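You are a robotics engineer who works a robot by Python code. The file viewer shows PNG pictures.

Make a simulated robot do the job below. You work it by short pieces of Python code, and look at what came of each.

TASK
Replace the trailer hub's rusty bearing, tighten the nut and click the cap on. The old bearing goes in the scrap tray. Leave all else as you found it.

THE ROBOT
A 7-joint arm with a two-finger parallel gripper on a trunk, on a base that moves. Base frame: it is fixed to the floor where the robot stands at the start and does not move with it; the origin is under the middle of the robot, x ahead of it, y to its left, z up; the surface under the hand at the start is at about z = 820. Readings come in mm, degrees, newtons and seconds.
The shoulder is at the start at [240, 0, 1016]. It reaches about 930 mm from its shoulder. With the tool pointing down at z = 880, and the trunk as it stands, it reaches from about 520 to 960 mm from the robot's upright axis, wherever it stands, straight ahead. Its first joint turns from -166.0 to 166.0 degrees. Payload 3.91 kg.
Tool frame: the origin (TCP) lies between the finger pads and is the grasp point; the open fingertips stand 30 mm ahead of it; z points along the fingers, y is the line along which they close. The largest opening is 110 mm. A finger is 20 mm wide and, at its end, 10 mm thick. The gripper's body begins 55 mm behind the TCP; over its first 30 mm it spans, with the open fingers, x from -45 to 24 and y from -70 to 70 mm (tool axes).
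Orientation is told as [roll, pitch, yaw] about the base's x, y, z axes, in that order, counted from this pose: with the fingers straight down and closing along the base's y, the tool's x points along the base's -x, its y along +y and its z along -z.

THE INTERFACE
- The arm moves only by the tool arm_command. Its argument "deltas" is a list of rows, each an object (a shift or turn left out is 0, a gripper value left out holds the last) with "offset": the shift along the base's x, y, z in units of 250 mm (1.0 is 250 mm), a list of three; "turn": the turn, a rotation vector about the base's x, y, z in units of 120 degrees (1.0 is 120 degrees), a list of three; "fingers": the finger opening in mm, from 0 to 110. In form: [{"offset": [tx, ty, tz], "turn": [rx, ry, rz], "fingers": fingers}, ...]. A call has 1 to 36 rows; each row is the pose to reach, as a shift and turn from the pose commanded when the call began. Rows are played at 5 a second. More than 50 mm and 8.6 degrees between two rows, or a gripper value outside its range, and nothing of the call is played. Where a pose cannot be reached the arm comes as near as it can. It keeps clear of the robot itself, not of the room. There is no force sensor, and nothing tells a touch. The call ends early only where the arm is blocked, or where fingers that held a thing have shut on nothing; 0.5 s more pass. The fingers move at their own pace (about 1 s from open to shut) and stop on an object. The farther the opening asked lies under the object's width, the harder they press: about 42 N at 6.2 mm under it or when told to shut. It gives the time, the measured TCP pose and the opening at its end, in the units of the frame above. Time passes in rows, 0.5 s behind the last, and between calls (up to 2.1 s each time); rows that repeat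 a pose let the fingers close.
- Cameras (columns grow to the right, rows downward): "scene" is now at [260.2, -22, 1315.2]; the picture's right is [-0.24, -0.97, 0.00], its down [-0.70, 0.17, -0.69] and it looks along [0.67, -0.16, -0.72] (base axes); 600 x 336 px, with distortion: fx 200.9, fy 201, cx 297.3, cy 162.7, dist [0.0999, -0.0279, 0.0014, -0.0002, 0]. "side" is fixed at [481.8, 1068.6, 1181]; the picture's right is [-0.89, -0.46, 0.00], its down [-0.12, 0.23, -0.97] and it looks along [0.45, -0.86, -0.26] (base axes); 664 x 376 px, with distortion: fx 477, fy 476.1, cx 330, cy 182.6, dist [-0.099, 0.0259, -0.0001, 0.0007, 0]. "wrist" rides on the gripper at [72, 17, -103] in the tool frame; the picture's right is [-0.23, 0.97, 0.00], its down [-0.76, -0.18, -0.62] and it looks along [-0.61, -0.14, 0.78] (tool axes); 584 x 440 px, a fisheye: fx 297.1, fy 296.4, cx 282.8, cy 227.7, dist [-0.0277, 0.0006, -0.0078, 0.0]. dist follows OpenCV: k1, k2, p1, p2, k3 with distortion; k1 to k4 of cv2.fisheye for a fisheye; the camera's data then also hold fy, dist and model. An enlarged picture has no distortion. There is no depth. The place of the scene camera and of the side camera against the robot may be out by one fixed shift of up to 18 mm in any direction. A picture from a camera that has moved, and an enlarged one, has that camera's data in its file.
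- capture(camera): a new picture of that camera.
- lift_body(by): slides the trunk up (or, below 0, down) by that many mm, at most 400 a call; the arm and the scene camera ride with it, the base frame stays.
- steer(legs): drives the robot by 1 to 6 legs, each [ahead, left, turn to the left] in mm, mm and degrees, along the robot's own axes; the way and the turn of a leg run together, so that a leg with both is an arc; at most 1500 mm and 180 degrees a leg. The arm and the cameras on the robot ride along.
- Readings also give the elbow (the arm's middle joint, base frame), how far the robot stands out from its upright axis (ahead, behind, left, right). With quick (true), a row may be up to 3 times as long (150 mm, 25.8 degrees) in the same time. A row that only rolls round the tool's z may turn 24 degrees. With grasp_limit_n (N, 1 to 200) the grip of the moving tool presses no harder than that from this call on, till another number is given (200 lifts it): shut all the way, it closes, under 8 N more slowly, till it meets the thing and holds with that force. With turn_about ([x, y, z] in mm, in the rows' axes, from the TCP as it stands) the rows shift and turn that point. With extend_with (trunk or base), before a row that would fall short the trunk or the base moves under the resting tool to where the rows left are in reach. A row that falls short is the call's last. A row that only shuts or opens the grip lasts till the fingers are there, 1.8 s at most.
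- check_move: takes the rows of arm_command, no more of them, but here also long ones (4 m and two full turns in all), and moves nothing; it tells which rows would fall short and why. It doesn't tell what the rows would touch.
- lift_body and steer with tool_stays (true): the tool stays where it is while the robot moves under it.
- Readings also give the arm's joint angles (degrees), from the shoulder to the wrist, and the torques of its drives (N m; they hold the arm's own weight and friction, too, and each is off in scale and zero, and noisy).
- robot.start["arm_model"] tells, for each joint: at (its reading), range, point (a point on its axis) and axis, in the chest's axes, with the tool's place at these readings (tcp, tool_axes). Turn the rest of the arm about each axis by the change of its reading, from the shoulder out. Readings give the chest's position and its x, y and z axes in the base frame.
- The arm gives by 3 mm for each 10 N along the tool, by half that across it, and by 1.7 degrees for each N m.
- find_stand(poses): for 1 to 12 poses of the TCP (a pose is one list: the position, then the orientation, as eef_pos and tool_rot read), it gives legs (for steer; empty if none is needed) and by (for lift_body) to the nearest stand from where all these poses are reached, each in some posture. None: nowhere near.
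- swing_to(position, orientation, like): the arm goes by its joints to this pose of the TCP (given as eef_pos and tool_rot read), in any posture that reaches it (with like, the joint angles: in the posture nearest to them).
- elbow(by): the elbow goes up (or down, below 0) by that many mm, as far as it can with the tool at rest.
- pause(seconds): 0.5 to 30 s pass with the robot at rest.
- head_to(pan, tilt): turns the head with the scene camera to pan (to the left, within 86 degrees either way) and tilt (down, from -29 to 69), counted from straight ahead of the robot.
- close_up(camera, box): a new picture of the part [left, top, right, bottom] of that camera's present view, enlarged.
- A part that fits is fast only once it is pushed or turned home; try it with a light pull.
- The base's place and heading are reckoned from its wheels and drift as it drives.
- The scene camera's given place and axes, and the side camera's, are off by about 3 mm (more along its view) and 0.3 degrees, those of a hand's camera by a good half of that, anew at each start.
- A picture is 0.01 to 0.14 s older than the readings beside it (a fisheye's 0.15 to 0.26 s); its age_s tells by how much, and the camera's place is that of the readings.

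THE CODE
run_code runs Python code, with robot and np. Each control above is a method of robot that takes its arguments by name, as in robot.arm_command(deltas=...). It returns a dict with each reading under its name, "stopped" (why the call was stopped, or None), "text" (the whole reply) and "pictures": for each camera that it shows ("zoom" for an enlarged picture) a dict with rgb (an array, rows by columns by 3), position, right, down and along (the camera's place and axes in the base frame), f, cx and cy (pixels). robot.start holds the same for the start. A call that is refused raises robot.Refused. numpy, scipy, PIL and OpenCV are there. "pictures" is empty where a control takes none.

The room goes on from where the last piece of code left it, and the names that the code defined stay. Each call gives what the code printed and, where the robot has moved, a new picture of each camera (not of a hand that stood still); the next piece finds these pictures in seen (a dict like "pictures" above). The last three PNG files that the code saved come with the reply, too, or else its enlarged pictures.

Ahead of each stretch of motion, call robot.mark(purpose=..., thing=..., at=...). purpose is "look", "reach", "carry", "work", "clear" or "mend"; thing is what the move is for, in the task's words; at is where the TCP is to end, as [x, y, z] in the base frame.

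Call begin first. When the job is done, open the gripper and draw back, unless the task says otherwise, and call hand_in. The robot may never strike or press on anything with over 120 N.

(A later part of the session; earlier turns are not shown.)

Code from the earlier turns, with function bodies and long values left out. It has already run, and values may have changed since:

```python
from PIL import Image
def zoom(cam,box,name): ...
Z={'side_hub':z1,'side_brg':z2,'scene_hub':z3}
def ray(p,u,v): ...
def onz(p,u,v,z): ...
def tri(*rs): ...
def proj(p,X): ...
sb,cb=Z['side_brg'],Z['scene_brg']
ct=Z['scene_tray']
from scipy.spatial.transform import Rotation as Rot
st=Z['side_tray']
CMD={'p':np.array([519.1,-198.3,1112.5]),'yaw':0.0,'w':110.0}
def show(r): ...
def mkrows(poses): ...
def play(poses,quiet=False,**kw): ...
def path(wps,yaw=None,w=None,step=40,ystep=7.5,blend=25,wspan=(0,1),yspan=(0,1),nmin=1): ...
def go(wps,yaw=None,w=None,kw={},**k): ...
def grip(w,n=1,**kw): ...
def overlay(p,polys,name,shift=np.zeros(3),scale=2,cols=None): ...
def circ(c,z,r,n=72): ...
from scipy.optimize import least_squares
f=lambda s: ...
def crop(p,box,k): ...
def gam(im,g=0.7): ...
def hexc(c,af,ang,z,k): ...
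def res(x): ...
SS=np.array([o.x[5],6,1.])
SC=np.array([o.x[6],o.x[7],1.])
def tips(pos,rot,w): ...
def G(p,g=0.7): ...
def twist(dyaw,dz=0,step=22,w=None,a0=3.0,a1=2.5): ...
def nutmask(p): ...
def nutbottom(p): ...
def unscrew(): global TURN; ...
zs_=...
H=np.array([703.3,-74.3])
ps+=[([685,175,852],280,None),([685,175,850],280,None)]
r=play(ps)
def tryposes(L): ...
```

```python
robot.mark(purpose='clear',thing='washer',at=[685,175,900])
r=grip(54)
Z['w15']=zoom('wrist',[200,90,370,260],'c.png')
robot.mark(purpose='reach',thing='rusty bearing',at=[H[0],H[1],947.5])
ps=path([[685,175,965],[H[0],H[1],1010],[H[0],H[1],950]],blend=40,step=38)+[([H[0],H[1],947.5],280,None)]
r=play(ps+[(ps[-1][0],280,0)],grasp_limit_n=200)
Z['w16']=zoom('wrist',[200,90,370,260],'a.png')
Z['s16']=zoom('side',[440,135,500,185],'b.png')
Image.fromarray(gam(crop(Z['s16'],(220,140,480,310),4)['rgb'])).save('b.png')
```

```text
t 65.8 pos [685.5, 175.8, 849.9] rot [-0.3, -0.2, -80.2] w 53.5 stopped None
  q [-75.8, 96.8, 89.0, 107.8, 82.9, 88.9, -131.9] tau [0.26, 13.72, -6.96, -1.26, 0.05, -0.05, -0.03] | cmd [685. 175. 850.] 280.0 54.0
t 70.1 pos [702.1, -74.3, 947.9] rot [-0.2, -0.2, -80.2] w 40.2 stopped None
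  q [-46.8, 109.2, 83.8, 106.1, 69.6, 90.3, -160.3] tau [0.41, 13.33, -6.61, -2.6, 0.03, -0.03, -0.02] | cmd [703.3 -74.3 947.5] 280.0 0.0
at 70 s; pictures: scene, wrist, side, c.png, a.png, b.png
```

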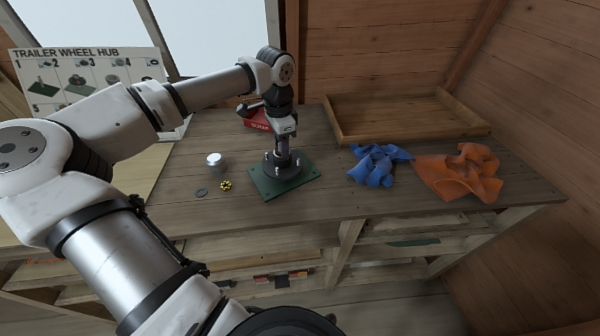

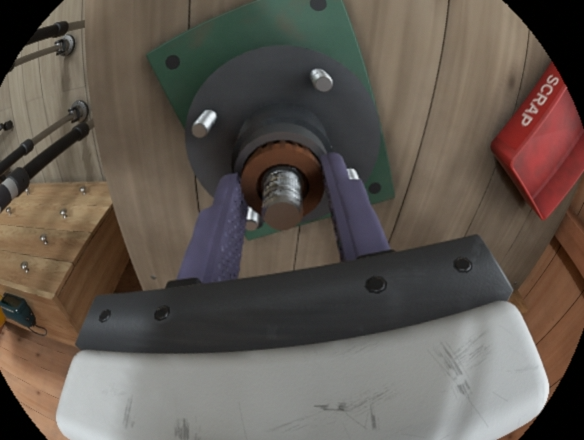

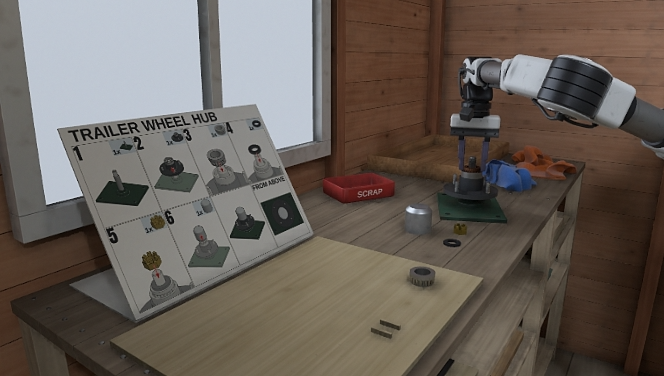

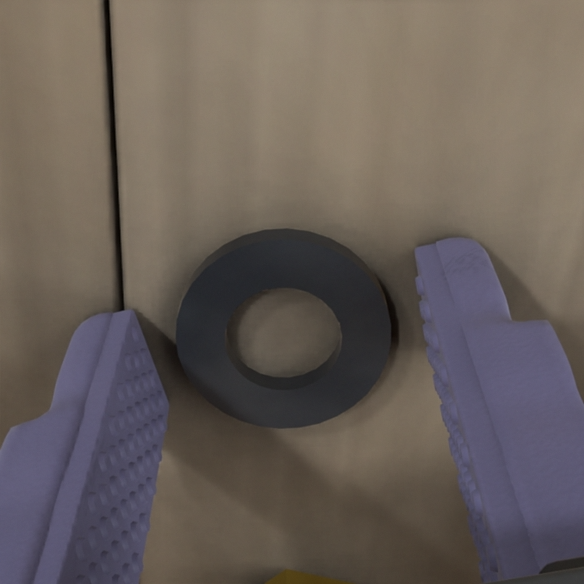

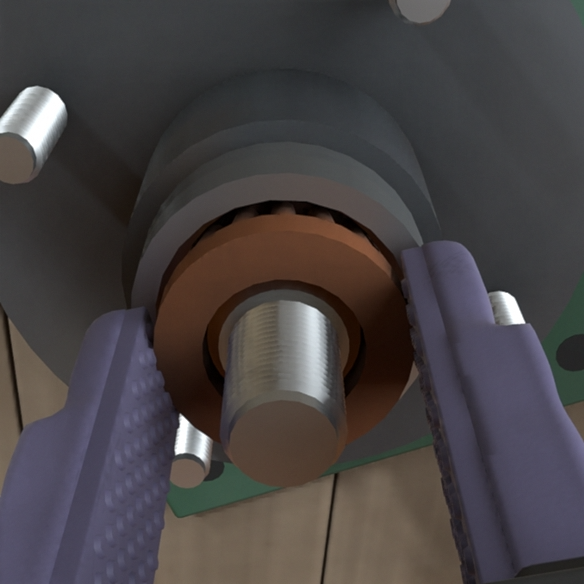

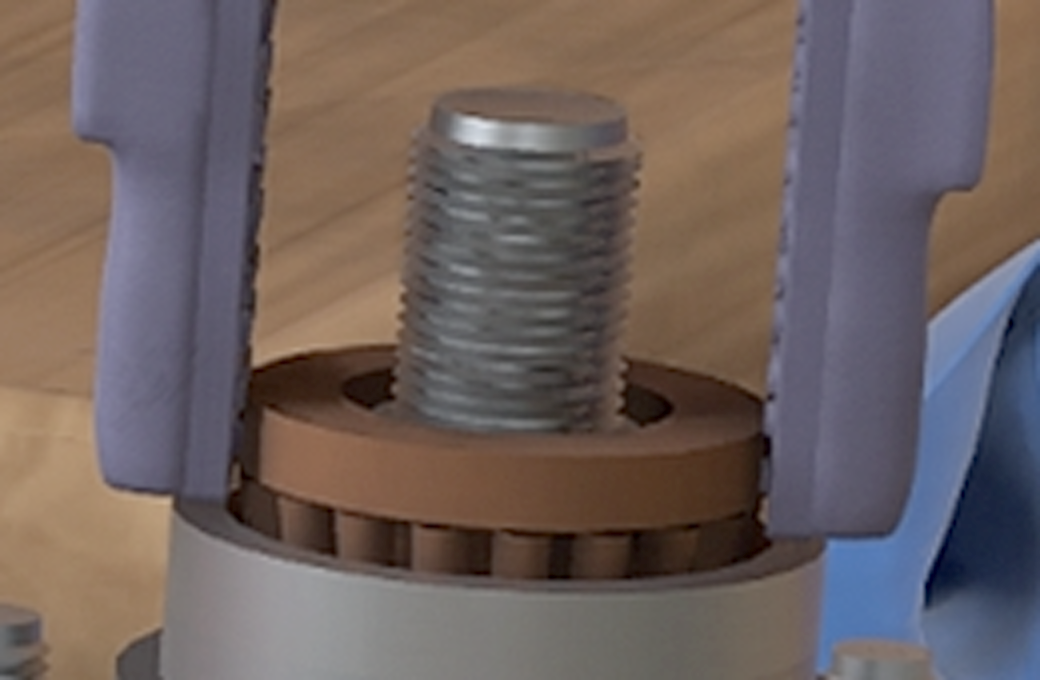

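```python
robot.mark(purpose='work',thing='rusty bearing',at=[H[0],H[1],997])
r=play([([H[0],H[1],z],280,None) for z in (950,954,959,965)])
if r['eef_pos'][2]>962.5 and r['width']>38:
    r=play([([H[0],H[1],z],280,None) for z in (972,982,991,997)])
Z['w17']=zoom('wrist',[200,90,370,260],'a.png')
Z['s17']=zoom('side',[440,135,500,185],'b.png')
# tray in corrected frames
def rs(p,u,v,s):
    o,d=ray(p,u,v);return o+s,d
TR=[]
for a_,b_ in (((90,130),(205,66)),((225,197),(97,166)),((559,151),(355,232)),((410,91),(441,119))):
    t=tri(rs(st,*a_,SS),rs(ct,*b_,SC));print(t);TR.append(t[0])
wp=robot.capture(camera='wrist')['pictures']['wrist']
TRd=np.concatenate([np.linspace(TR[i],TR[(i+1)%4],12) for i in range(4)])
overlay(wp,[TRd,circ([957,-83],822,20)],'c.png')
```

```text
t 71.3 pos [704.8, -74.1, 965.9] rot [-0.2, -0.2, -80.2] w 40.2 stopped None
  q [-46.8, 110.4, 82.3, 104.9, 68.0, 91.7, -159.7] tau [0.7, 13.55, -6.86, -3.03, 0.0, 0.06, 0.0] | cmd [703.3 -74.3 965. ] 280.0 0.0
t 72.5 pos [703.2, -73.3, 998.0] rot [-0.2, -0.2, -80.2] w 40.2 stopped None
  q [-46.7, 112.7, 79.8, 102.5, 65.3, 94.3, -158.7] tau [0.55, 13.43, -6.56, -3.11, -0.02, 0.04, 0.0] | cmd [703.3 -74.3 997. ] 280.0 0.0
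(array([1090.65,  -36.32,  856.79]), [1.0002260673758778, 1.0002260673760308])
(array([996.05,  31.26, 857.99]), [0.009195021761275863, 0.009195021761189174])
(array([907.19, -94.23, 856.86]), [0.9441171640648304, 0.9441171640648122])
(array([ 999.72, -159.45,  857.42]), [0.6687051971230602, 0.6687051971232725])
at 73 s; pictures: scene, wrist, side, a.png, b.png, c.png
```

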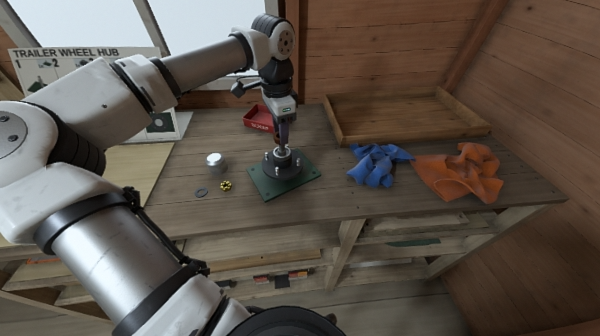

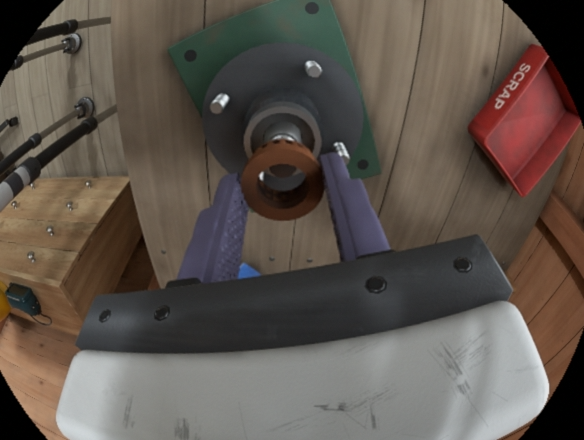

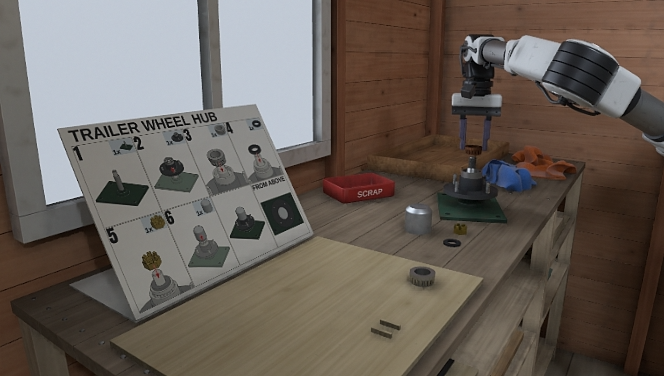

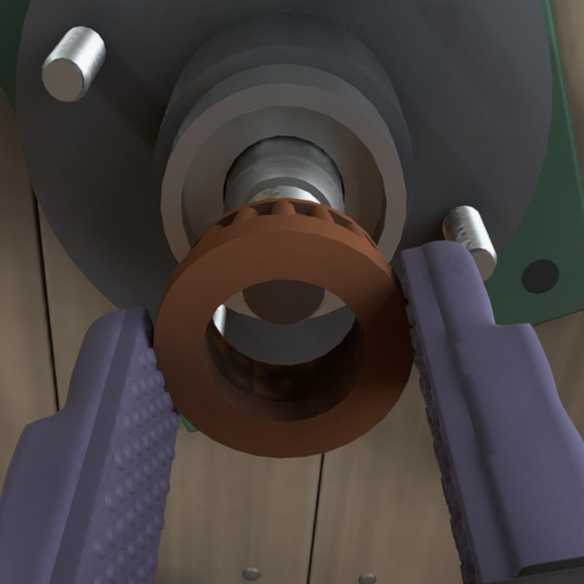

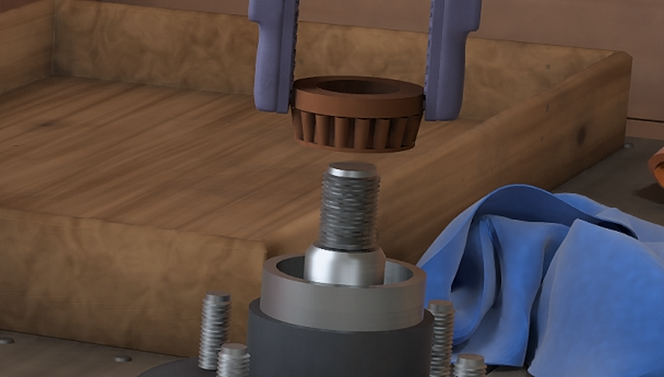

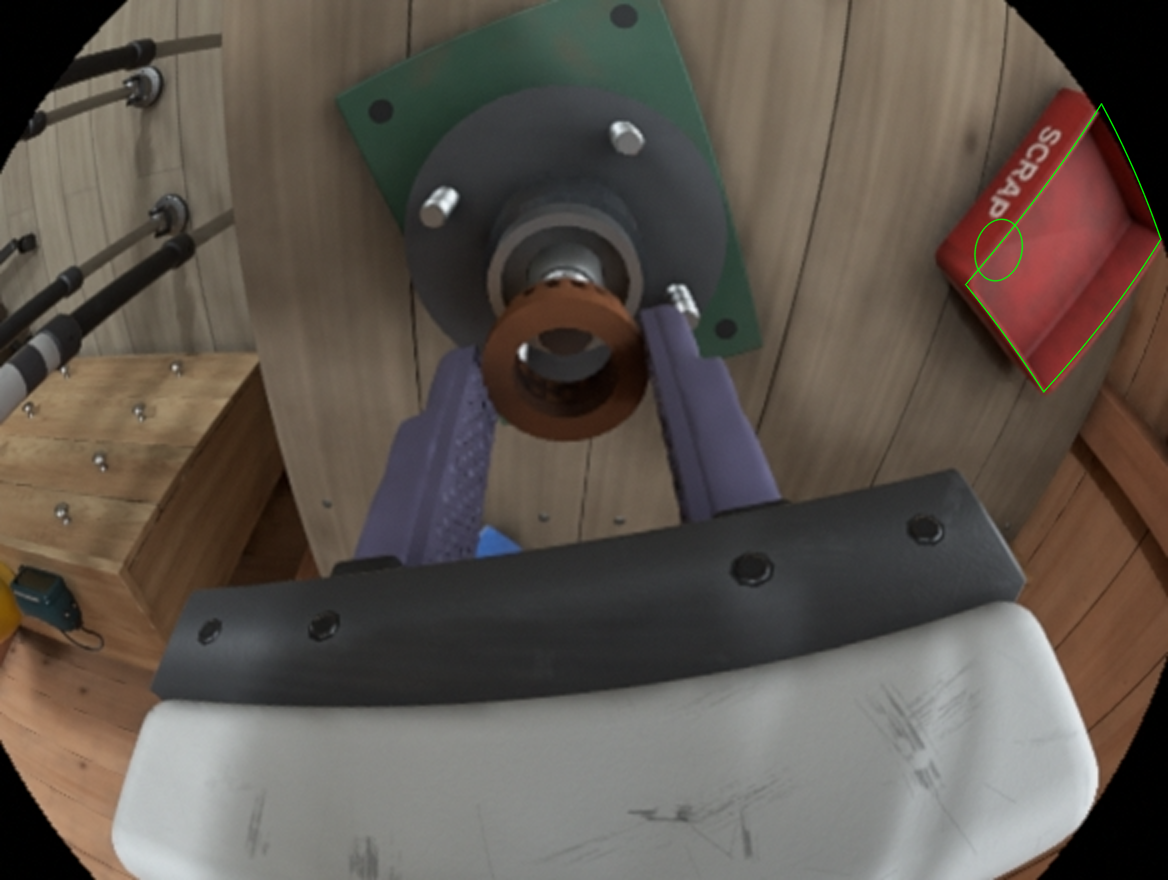

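```python
CMD['pitch']=0.0
def Rm(y,pit): return Rot.from_euler('y',pit,degrees=True)*Rot.from_euler('z',y,degrees=True)
def rows4(poses):
    rows=[]
    for p,y,w,pit in poses:
        rv=(Rm(y,pit)*Rm(CMD['yaw'],CMD['pitch']).inv()).as_rotvec(degrees=True)
        row={'offset':((np.array(p,float)-CMD['p'])/250).tolist(),'turn':(rv/120).tolist()}
        if w is not None: row['fingers']=float(w)
        rows.append(row)
    return rows
def play4(poses,**kw):
    r=robot.arm_command(deltas=rows4(poses),**kw)
    CMD['p']=np.array(poses[-1][0],float);CMD['yaw']=float(poses[-1][1]);CMD['pitch']=float(poses[-1][3])
    for q in poses:
        if q[2] is not None: CMD['w']=float(q[2])
    show(r)
    if r['stopped']: print('STOPPED',r['text'])
    return r
ps=path([[740,-75,1004],[968,-78,965],[975,-78,868]],yaw=268,blend=60,step=35,yspan=(0.05,0.8))
ps+=[([975,-78,864.5],268,None),([975,-78,862.5],268,None)]
ps=[(p,y,w,-8*(280-y)/12) for p,y,w in ps]
c=robot.check_move(deltas=rows4(ps))['text'];print(c)
if 'every row' in c:
    robot.mark(purpose='carry',thing='rusty bearing',at=[975,-78,862.5])
    r=play4(ps);print(r['text'])
    Z['w18']=zoom('wrist',[150,50,420,300],'a.png')
    Z['s18']=zs_([985,-75,850],'b.png',50,30)
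    Z['c18']=zoom('scene',[230,95,310,140],'c.png')
```

```text
every row is in reach
t 75.8 pos [974.6, -77.6, 865.9] rot [7.8, 0.3, -91.8] w 40.2 stopped None
  q [-8.9, 96.2, 96.4, 30.5, 84.3, 84.9, -109.6] tau [0.73, 18.48, -2.63, -1.11, 0.12, -0.43, -0.08] | cmd [975.  -78.  862.5] 268.0 0.0
clock: 75.8
eef_pos: [974.6, -77.6, 865.9]
tool_rot: [7.8, 0.3, -91.8]
width: 40.2
joint angles: [-8.9, 96.2, 96.4, 30.5, 84.3, 84.9, -109.6]
joint torques: [0.73, 18.48, -2.63, -1.11, 0.12, -0.43, -0.08]
elbow: [601.5, 20.4, 1048.4]
joints allow a turn about the tool's z of: [280.0, -60.0]
trunk travel left (down, up): [-531.0, 152.0]
robot x, y, heading: [-1.1, 2.1, 0.2]
stands out: [1023.0, 340.0, 340.0, 340.0]
chest position: [140.5, 0.2, 1015.0]
chest axes: [[1.0, 0.0, 0.0007], [0.0, 1.0, -0.0001], [-0.0007, 0.0001, 1.0]]
head pan, tilt: [-13.7, 46.1]
at 76 s; pictures: scene, wrist, side, a.png, b.png, c.png
```

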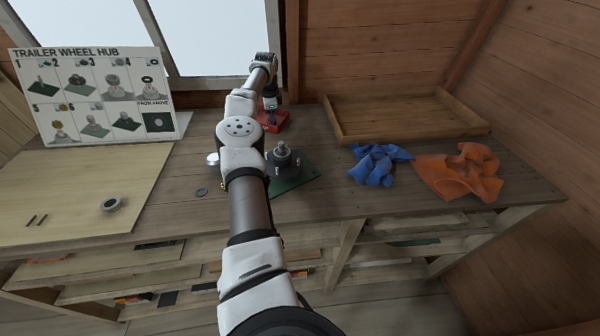

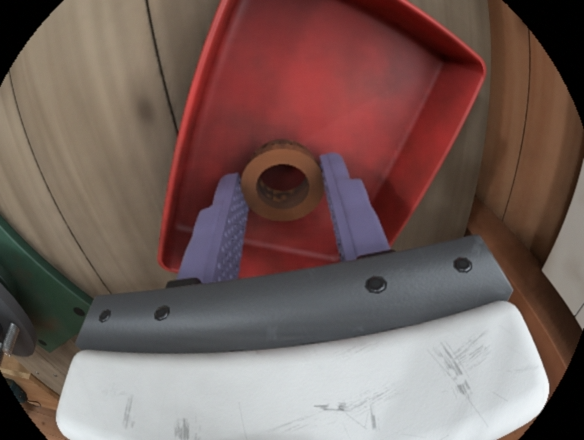

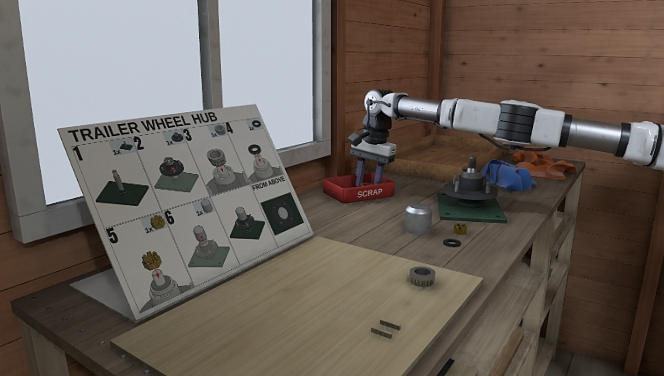

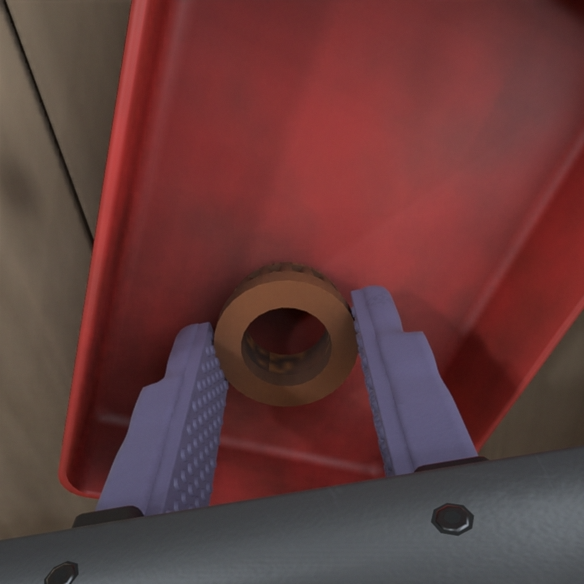

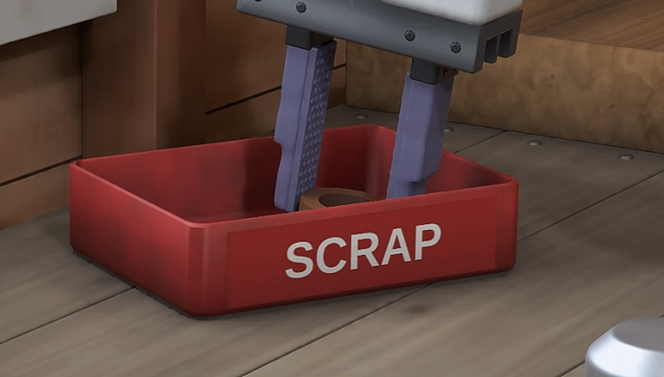

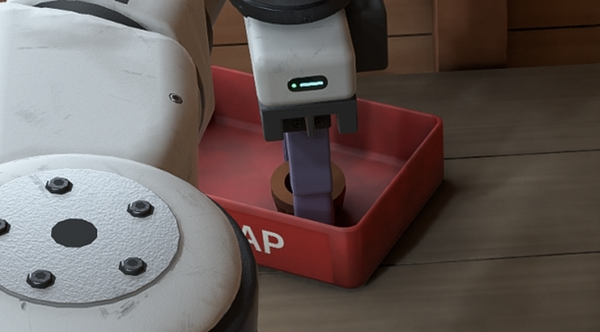

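```python
sp=robot.start['pictures']['side'];cp=robot.start['pictures']['scene']
print('card foot',tri(rs(sp,314,236,SS),rs(cp,180,141,SC)),'card top',tri(rs(sp,257,104,SS),rs(cp,161,47,SC)))
B,e=tri(rs(sb,400.5,69,SS),rs(cb,419,125,SC));print(B,e)
robot.mark(purpose='clear',thing='rusty bearing',at=[965,-78,940])
r=play4([([975,-78,865],268,54,-8)])
Z['w19']=zoom('wrist',[150,50,420,300],'c.png')
robot.mark(purpose='reach',thing='new bearing',at=[B[0],B[1],868])
ps=path([[962,-78,965],[700,290,965],[B[0],B[1],945],[B[0],B[1],895]],yaw=280,w=62,blend=50,step=42,yspan=(0.1,0.6),wspan=(0.3,1))
ps=[(p,y,w,-8*(280-y)/12) for p,y,w in ps]
c=robot.check_move(deltas=rows4(ps))['text'];print(c)
if 'every row' in c:
    r=play4(ps)
    Z['w20']=zoom('wrist',[200,90,370,260],'a.png')
    Z['s20']=zs_([B[0],B[1],855],'b.png',45,30)
```

```text
card foot (array([950.31, 265.67, 819.35]), [0.36647291684492145, 0.3664729168451006]) card top (array([1105.56,  235.41, 1082.34]), [1.741486125077339, 1.7414861250773375])
[685.11 379.07 845.84] [1.7974678763895544, 1.7974678763897807]
t 76.5 pos [975.1, -78.6, 864.2] rot [7.8, 0.3, -91.8] w 54.3 stopped None
  q [-9.1, 96.2, 96.4, 30.9, 84.3, 84.8, -109.9] tau [0.01, 21.95, -3.49, -1.41, 0.14, -0.31, -0.05] | cmd [975. -78. 865.] 268.0 54.0
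every row is in reach
t 80.5 pos [685.1, 379.2, 895.9] rot [-0.1, 0.0, -80.1] w 62.2 stopped None
  q [-81.9, 100.4, 89.5, 81.8, 79.9, 92.1, -100.1] tau [0.93, 16.66, -6.69, -1.26, 0.1, -0.15, -0.06] | cmd [685.1 379.1 895. ] 280.0 62.0
at 81 s; pictures: scene, wrist, side, c.png, a.png, b.png
```

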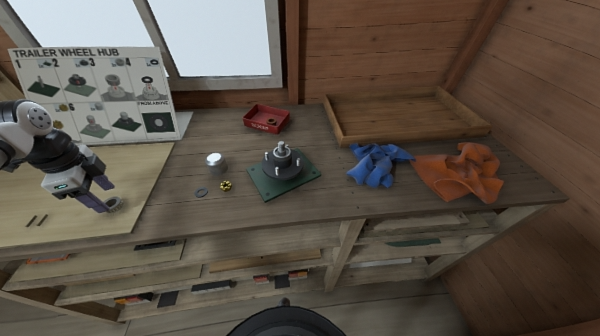

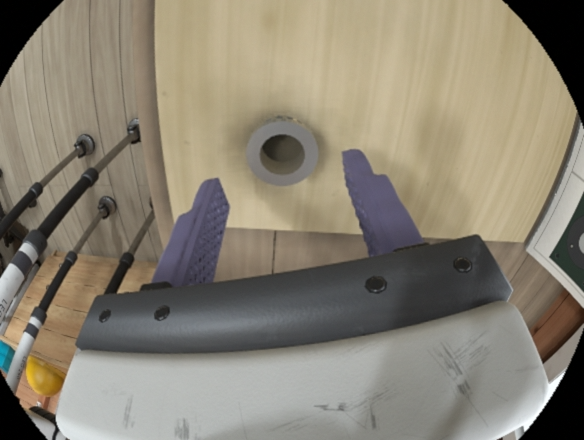

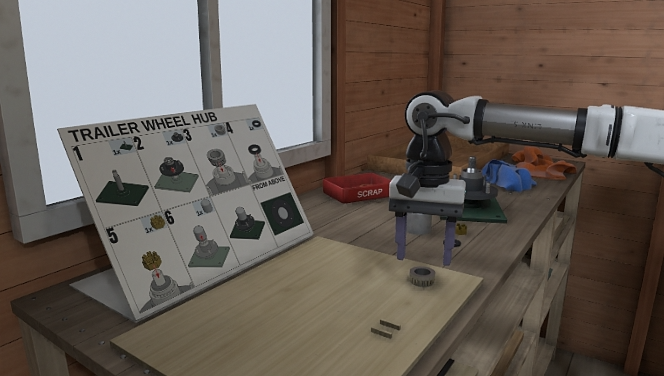

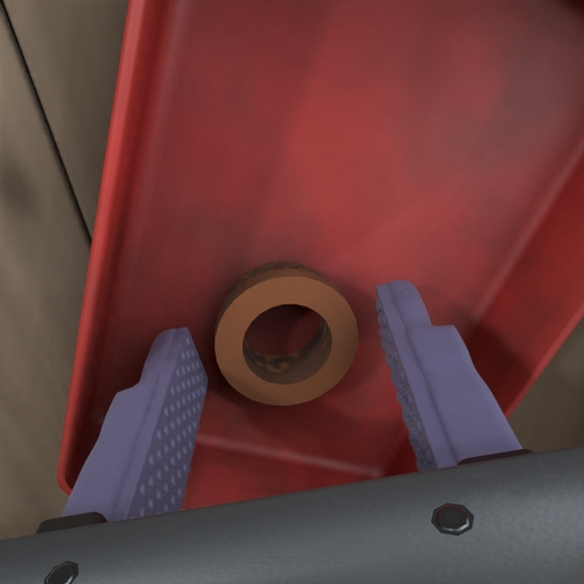

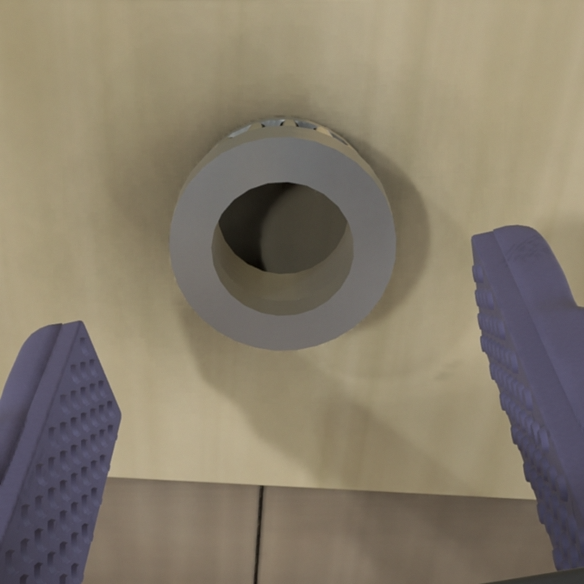

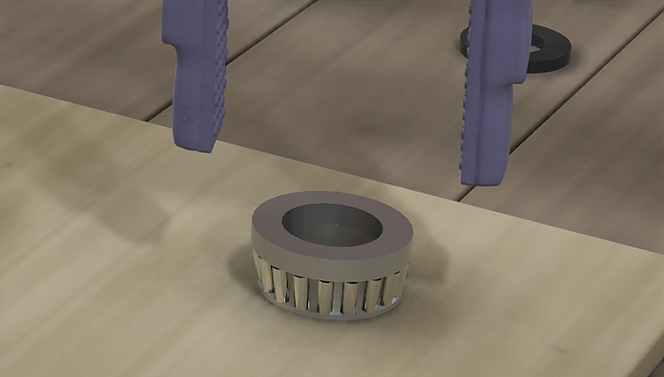

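```python
from scipy.ndimage import map_coordinates,gaussian_filter
R0=Rot.from_euler('xyz',r['tool_rot'],degrees=True).as_matrix()
w20=Z['w20']
HC={'position':R0.T@(w20['position']-np.array(r['eef_pos'])),**{k:R0.T@w20[k] for k in ('right','down','along')}}
print(HC,w20['f'],w20['cx'],w20['cy'])
def hand(p):
    q=dict(p);q.update(HC);return q
def edgepts(p,c,rad,ang,span=6,sig=1.0):
    im=gaussian_filter(np.sqrt(p['rgb'].astype(float)),(sig,sig,0))
    t=np.radians(ang);D=np.stack([np.cos(t),np.sin(t),0*t],1)
    uv=proj(p,c+rad*D);tg=proj(p,c+rad*np.stack([np.cos(t+.01),np.sin(t+.01),0*t],1))-uv
    n=np.stack([tg[:,1],-tg[:,0]],1);n/=np.linalg.norm(n,axis=1)[:,None]
    s=np.arange(-span,span+.01,.25);P=uv[:,None,:]+s[None,:,None]*n[:,None,:]
    V=np.stack([map_coordinates(im[...,k],[P[...,1],P[...,0]],order=1,mode='nearest') for k in range(3)],-1)
    g=gaussian_filter(np.linalg.norm(np.gradient(V,axis=1),axis=2),(0,2));i=g.argmax(1)
    return P[np.arange(len(t)),i],n,D
def fitc(p,c0,arcs,fixz=False,spans=(7,4,2.5)):
    c=np.array(c0,float)
    for sp_ in spans:
        E=[(edgepts(p,c+[0,0,dz],rad,np.arange(a0,a1,4.),sp_),rad,dz) for rad,dz,a0,a1 in arcs]
        def f(x):
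            cc=np.r_[x[:2],c0[2] if fixz else x[2]]
            return np.concatenate([((proj(p,cc+[0,0,dz]+rad*D)-P)*n).sum(1) for (P,n,D),rad,dz in E])
        o=least_squares(f,c,loss='cauchy',f_scale=0.6);c=o.x
    return c,float(np.median(np.abs(o.fun)))
BA=[(20.4,0,0,360),(12.7,0,0,360)]
h17=hand(Z['w17']);h20=hand(w20)
c17=fitc(h17,onz(h17,284,351,-22),BA);print(c17)
c20=fitc(h20,onz(h20,283,252,-49.5),BA);print(c20)
overlay(G(h17),[circ(c17[0],c17[0][2],q) for q in (20.4,12.7)],'a.png');overlay(G(h20),[circ(c20[0],c20[0][2],q) for q in (20.4,12.7)],'b.png')
# spindle top in the hand frame, in earlier pictures
for k,uv,dz in (('w6',(286,391),949.4-961.3),('w7',(286,389),949.4-961.7),('w8',(286,386),949.4-962.7),('w12',(286,408),949.4-956),('w16',(285,443),949.4-947.5)):
    h=hand(Z[k]);print(k,dz,fitc(h,onz(h,*uv,dz),[(7.5,0,0,360)]),fitc(h,onz(h,*uv,dz),[(7.5,0,0,360)],True))
```

```text
{'position': array([-72.55,  16.85, 103.33]), 'right': array([ 0.23,  0.97, -0.  ]), 'down': array([ 0.76, -0.18,  0.62]), 'along': array([ 0.61, -0.14, -0.78])} 907.1 283.8 477.9
(array([ -1.3 ,   0.2 , -20.21]), 0.49650675845807524)
(array([ -4.86,   0.76, -50.  ]), 0.2628874248912908)
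w6 -11.899999999999977 (array([  0.28,   0.09, -11.7 ]), 0.345225577845372) (array([  0.4 ,   0.06, -11.9 ]), 0.26244118019000084)
w7 -12.300000000000068 (array([  0.07,   0.13, -11.83]), 0.2331741870854596) (array([  0.36,   0.06, -12.3 ]), 0.23981255272488436)
w8 -13.300000000000068 (array([  0.34,   0.05, -13.21]), 0.23234475176901698) (array([  0.39,   0.04, -13.3 ]), 0.2305686901688545)
w12 -6.600000000000023 (array([-0.13,  0.03, -6.37]), 0.23607898475860126) (array([ 0.02, -0.  , -6.6 ]), 0.24205924936517464)
w16 1.8999999999999773 (array([ 0.1 , -0.17,  1.88]), 0.28249917555292137) (array([ 0.09, -0.16,  1.9 ]), 0.2819017738208409)
at 81 s; pictures: a.png, b.png
```

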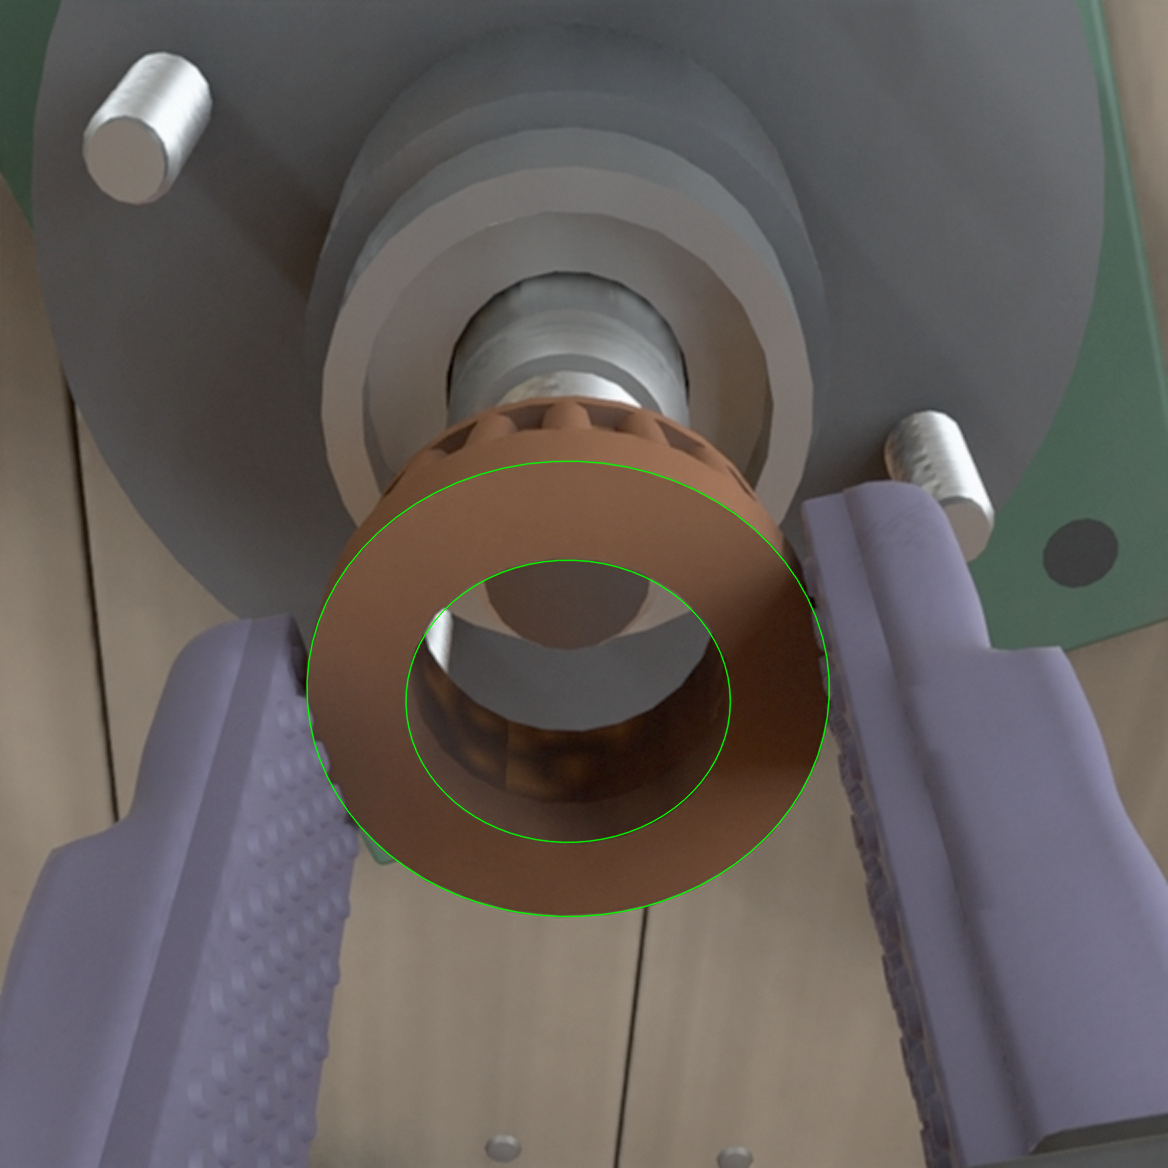

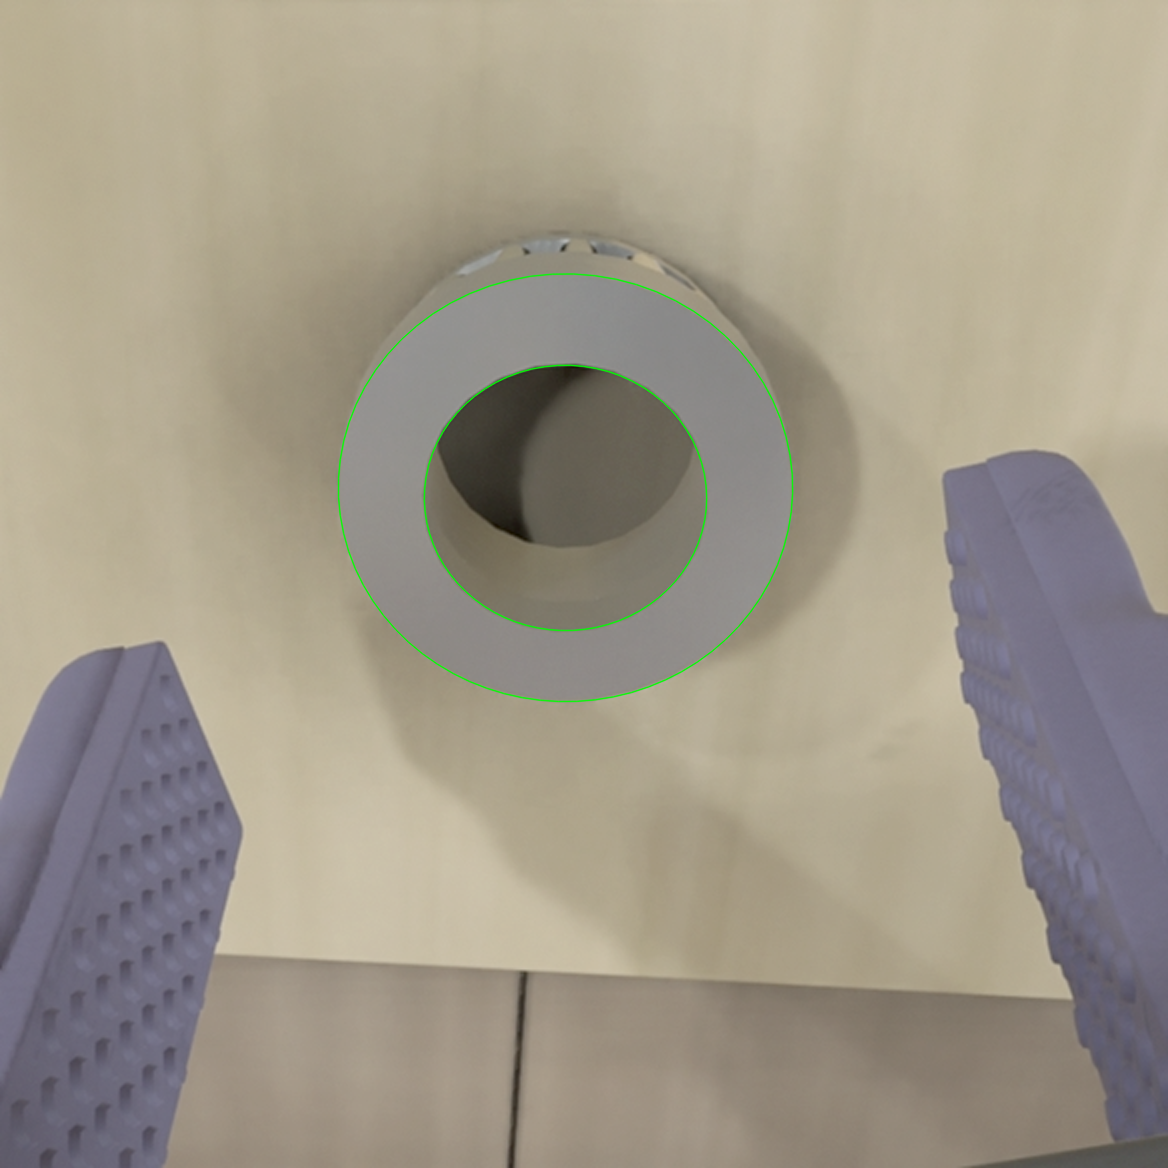

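```python
w20=zoom('wrist',[200,90,370,260],'a.png');h20=hand(w20)
c20=fitc(h20,onz(h20,283,252,-49.5),BA);print(c20)
s20=zs_([B[0],B[1],855],'b.png',45,30)
P0=np.array([685.1,379.1,895.]);R0=Rm(280,0).as_matrix()
o=least_squares(lambda s:np.r_[proj(s20,P0+R0@[-10,31.6,-30]-s)[0]-(211,153.5),proj(s20,P0+R0@[-10,-31.6,-30]-s)[0]-(461,185.5),(s-SS)*0.05],SS);S2=o.x;print(S2,o.fun)
oo,dd=ray(h20,*proj(h20,c20[0])[0])
X,e=tri((P0+R0@oo,R0@dd),rs(s20,332.3,224,S2));print(X,e,R0.T@(X-P0))
overlay(G(s20),tips(P0,[0,0,280],63.2)+[circ(X,X[2],20.4),circ(X,X[2],12.7),circ(X,X[2]-6,20.4),circ(X,X[2]-18,18.3)],'b.png',S2)
overlay(G(Z['s17']),tips([703.3,-74.3,997],[0,0,280],41.2)+[circ(H,975,20.4),circ(H,975,12.7),circ(H,969,20.4),circ(H,957,18.3)],'a.png',SS)
```

```text
(array([ -4.86,   0.76, -50.  ]), 0.2612618357942925)
[11.03 -1.77 -2.32] [ 0.05  0.21 -0.04 -0.21  0.22 -0.39 -0.17]
[684.65 385.1  847.81] [0.45996350207430964, 0.4599635020744179] [ -5.99   0.6  -47.19]
at 81 s; pictures: b.png, a.png
```

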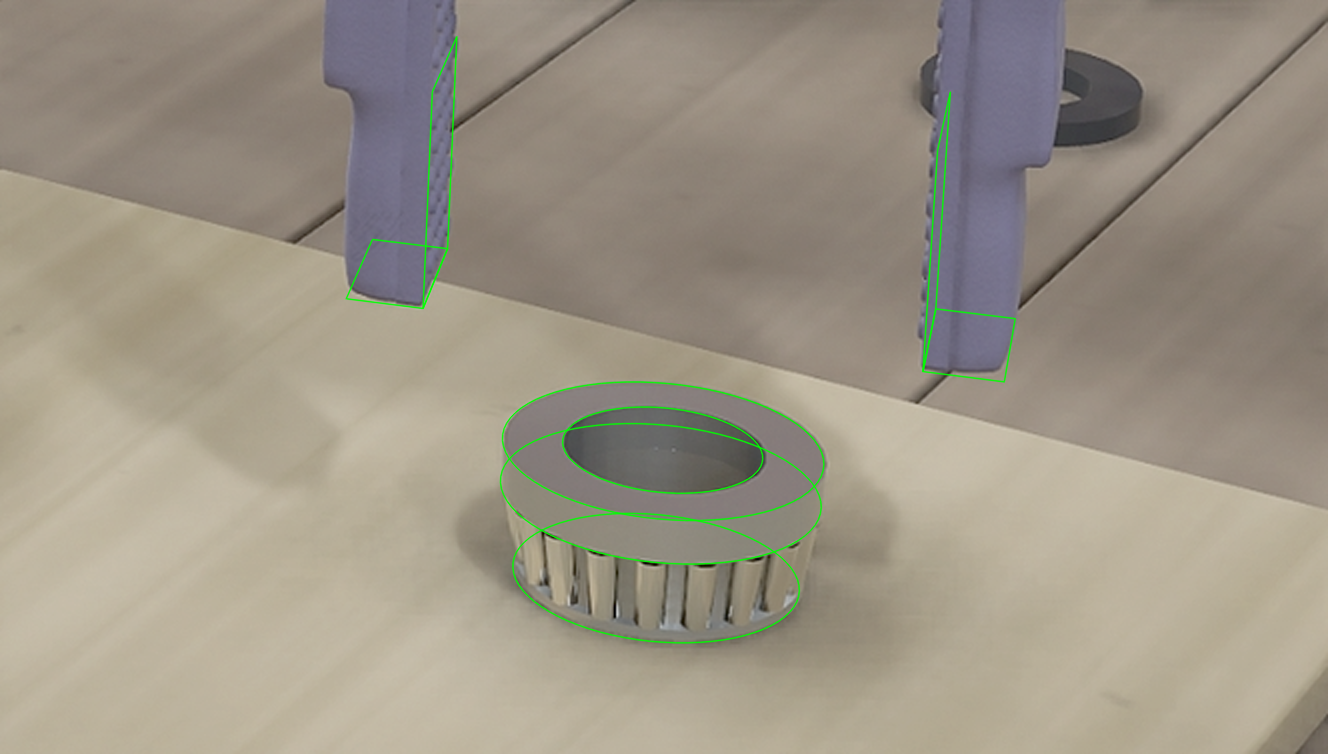

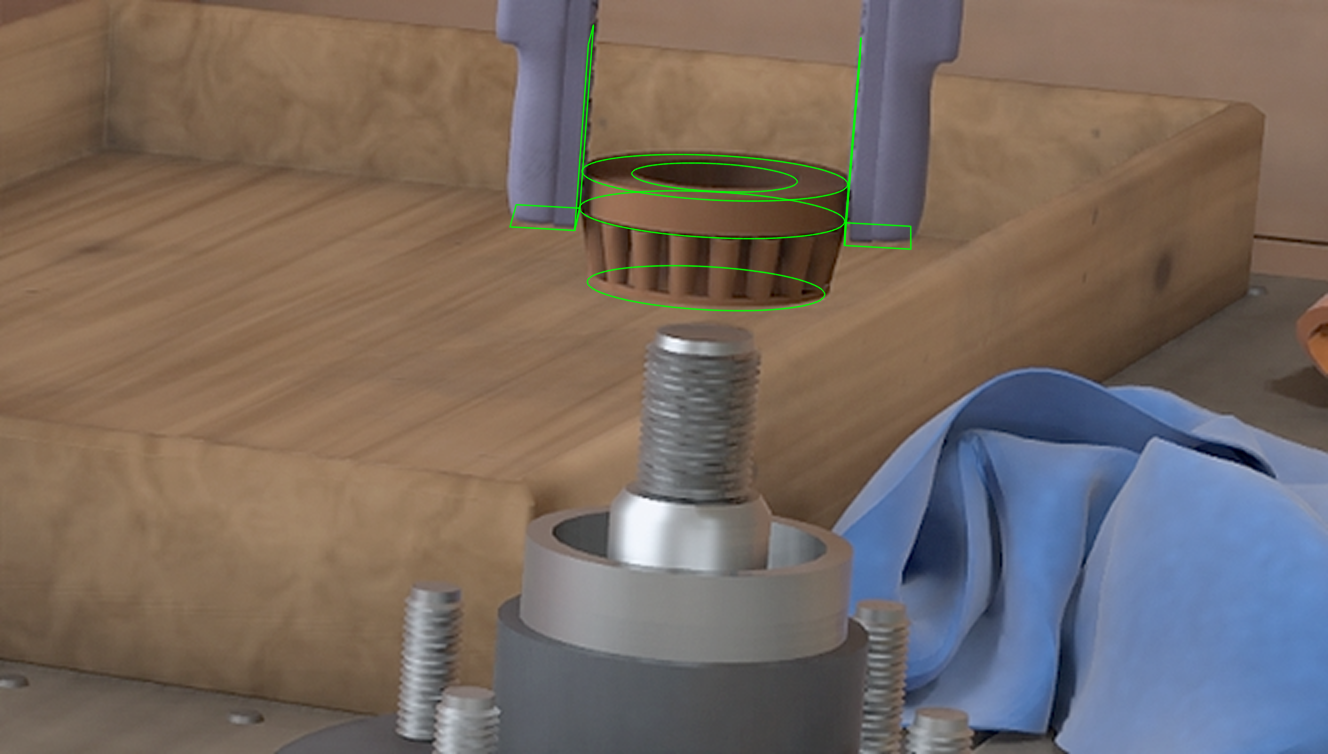

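```python
robot.mark(purpose='reach',thing='new bearing',at=[684.8,384.4,869])
ps=path([[684.8,384.4,869]],step=12)
r=play(ps+[(ps[-1][0],280,0)])
h=hand(zoom('wrist',[200,90,370,260],'a.png'));c=fitc(h,c17[0],BA,spans=(14,7,4,2.5));print(c,c17)
if 38<r['width']<42:
    robot.mark(purpose='carry',thing='new bearing',at=[H[0],H[1],947.5])
    r=go([[684.8,384.4,965],[H[0],H[1],1030],[H[0],H[1],996]],blend=45,step=40)
    Z['w21']=zoom('wrist',[200,90,370,260],'a.png')
    Z['s21']=zoom('side',[440,135,500,185],'b.png')
    h=hand(Z['w21']);c21=fitc(h,c[0],BA);print(c21)
    SP=[(25.3,0,100,235),(21,0,100,235)]
    for q,zz in ((h17,915.5-997),(h,915.5-996)): print(fitc(q,[0,0,zz],SP,True,spans=(10,4,2.5)),fitc(q,[0,0,zz],SP,spans=(10,4,2.5)))
```

```text
t 82.8 pos [684.5, 384.2, 867.7] rot [-0.1, 0.1, -80.1] w 39.2 stopped None
  q [-81.9, 98.5, 91.2, 81.8, 81.6, 90.1, -99.7] tau [0.34, 16.96, -6.69, -1.38, 0.08, -0.05, -0.05] | cmd [684.8 384.4 869. ] 280.0 0.0
(array([ -0.06,   0.3 , -19.66]), 0.4182896742115829) (array([ -1.3 ,   0.2 , -20.21]), 0.49650675845807524)
t 86.6 pos [704.6, -74.2, 995.9] rot [-0.1, 0.0, -80.0] w 39.2 stopped None
  q [-46.8, 114.0, 80.9, 102.6, 64.5, 93.2, -158.4] tau [0.19, 13.04, -6.79, -3.02, 0.09, -0.09, 0.0] | cmd [703.3 -74.3 996. ] 280.0 0.0
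(array([ -0.05,   0.3 , -19.65]), 0.47269199484600294)
(array([ -0.24,  -0.18, -81.5 ]), 0.6211553810405751) (array([ -1.28,   0.09, -77.44]), 0.552465426742157)
(array([ -1.39,   0.06, -80.5 ]), 0.6124011455769163) (array([ -1.3 ,   0.04, -80.9 ]), 0.6210982249696207)
at 87 s; pictures: scene, wrist, side, a.png, b.png
```

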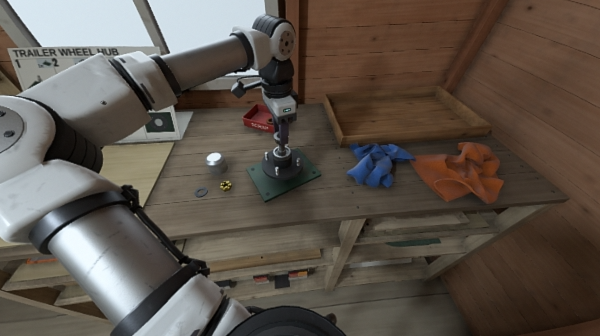

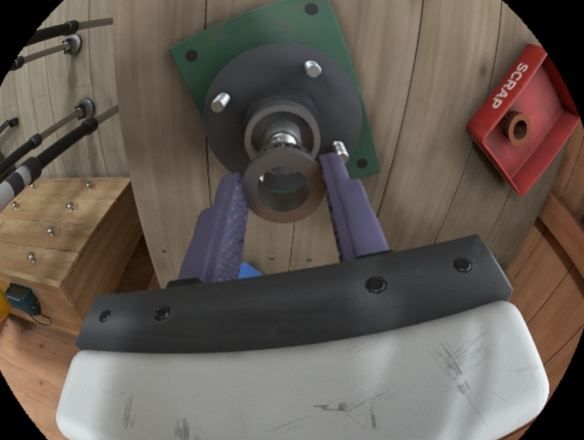

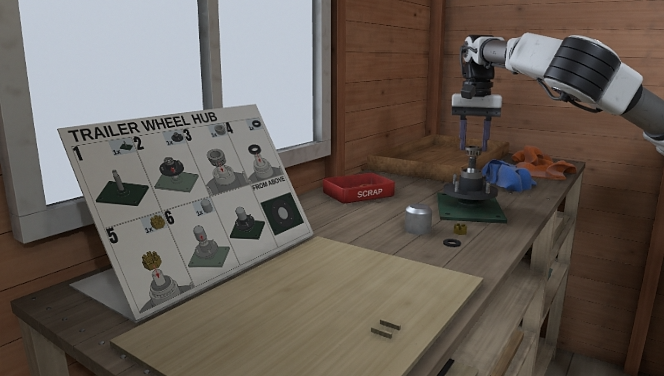

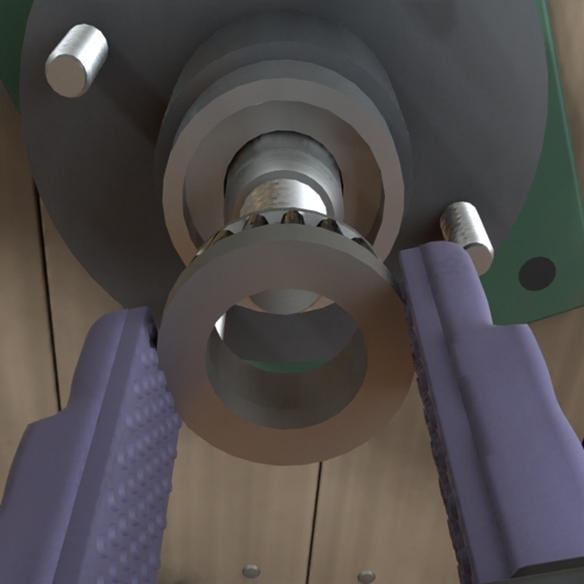

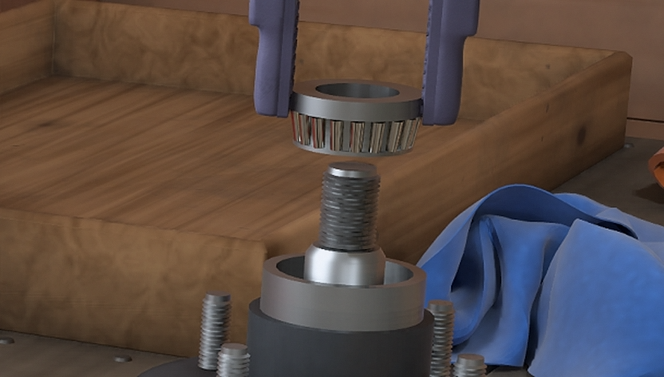

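```python
PB=np.array([703.0,-72.8])
r=play([([PB[0],PB[1],z],280,None) for z in (992,984,975,970,968)])
Z['w22']=zoom('wrist',[200,90,370,260],'a.png')
Z['s22']=zoom('side',[440,135,500,185],'b.png')
h=hand(Z['w22']);cB=fitc(h,c[0],BA);print(cB)
cS=fitc(h,[0.8,0,949.4-968],[(7.5,0,0,360)],spans=(8,4,2.5));print(cS, fitc(h,[0.8,0,949.4-968],[(7.5,0,0,360)],True))
print(fitc(h,[0,0,915.5-968],SP,True,spans=(10,4,2.5)))
overlay(G(h),[circ(cB[0],cB[0][2],q) for q in (20.4,12.7)]+[circ(cS[0],cS[0][2],7.5)],'a.png')
```

```text
t 88.0 pos [701.9, -73.8, 967.4] rot [-0.1, 0.0, -80.0] w 39.2 stopped None
  q [-47.2, 112.4, 83.2, 104.9, 66.7, 90.6, -159.1] tau [0.44, 12.71, -6.46, -2.63, 0.09, -0.16, -0.05] | cmd [703.  -72.8 968. ] 280.0 0.0
(array([ -0.04,   0.3 , -19.66]), 0.26320964643378464)
(array([-4.59,  1.39, -9.69]), 0.5656345539005849) (array([  1.43,   0.05, -18.6 ]), 0.24068907324726718)
(array([  1.09,   0.08, -52.5 ]), 0.6020191050236097)
at 88 s; pictures: scene, wrist, side, b.png, a.png
```

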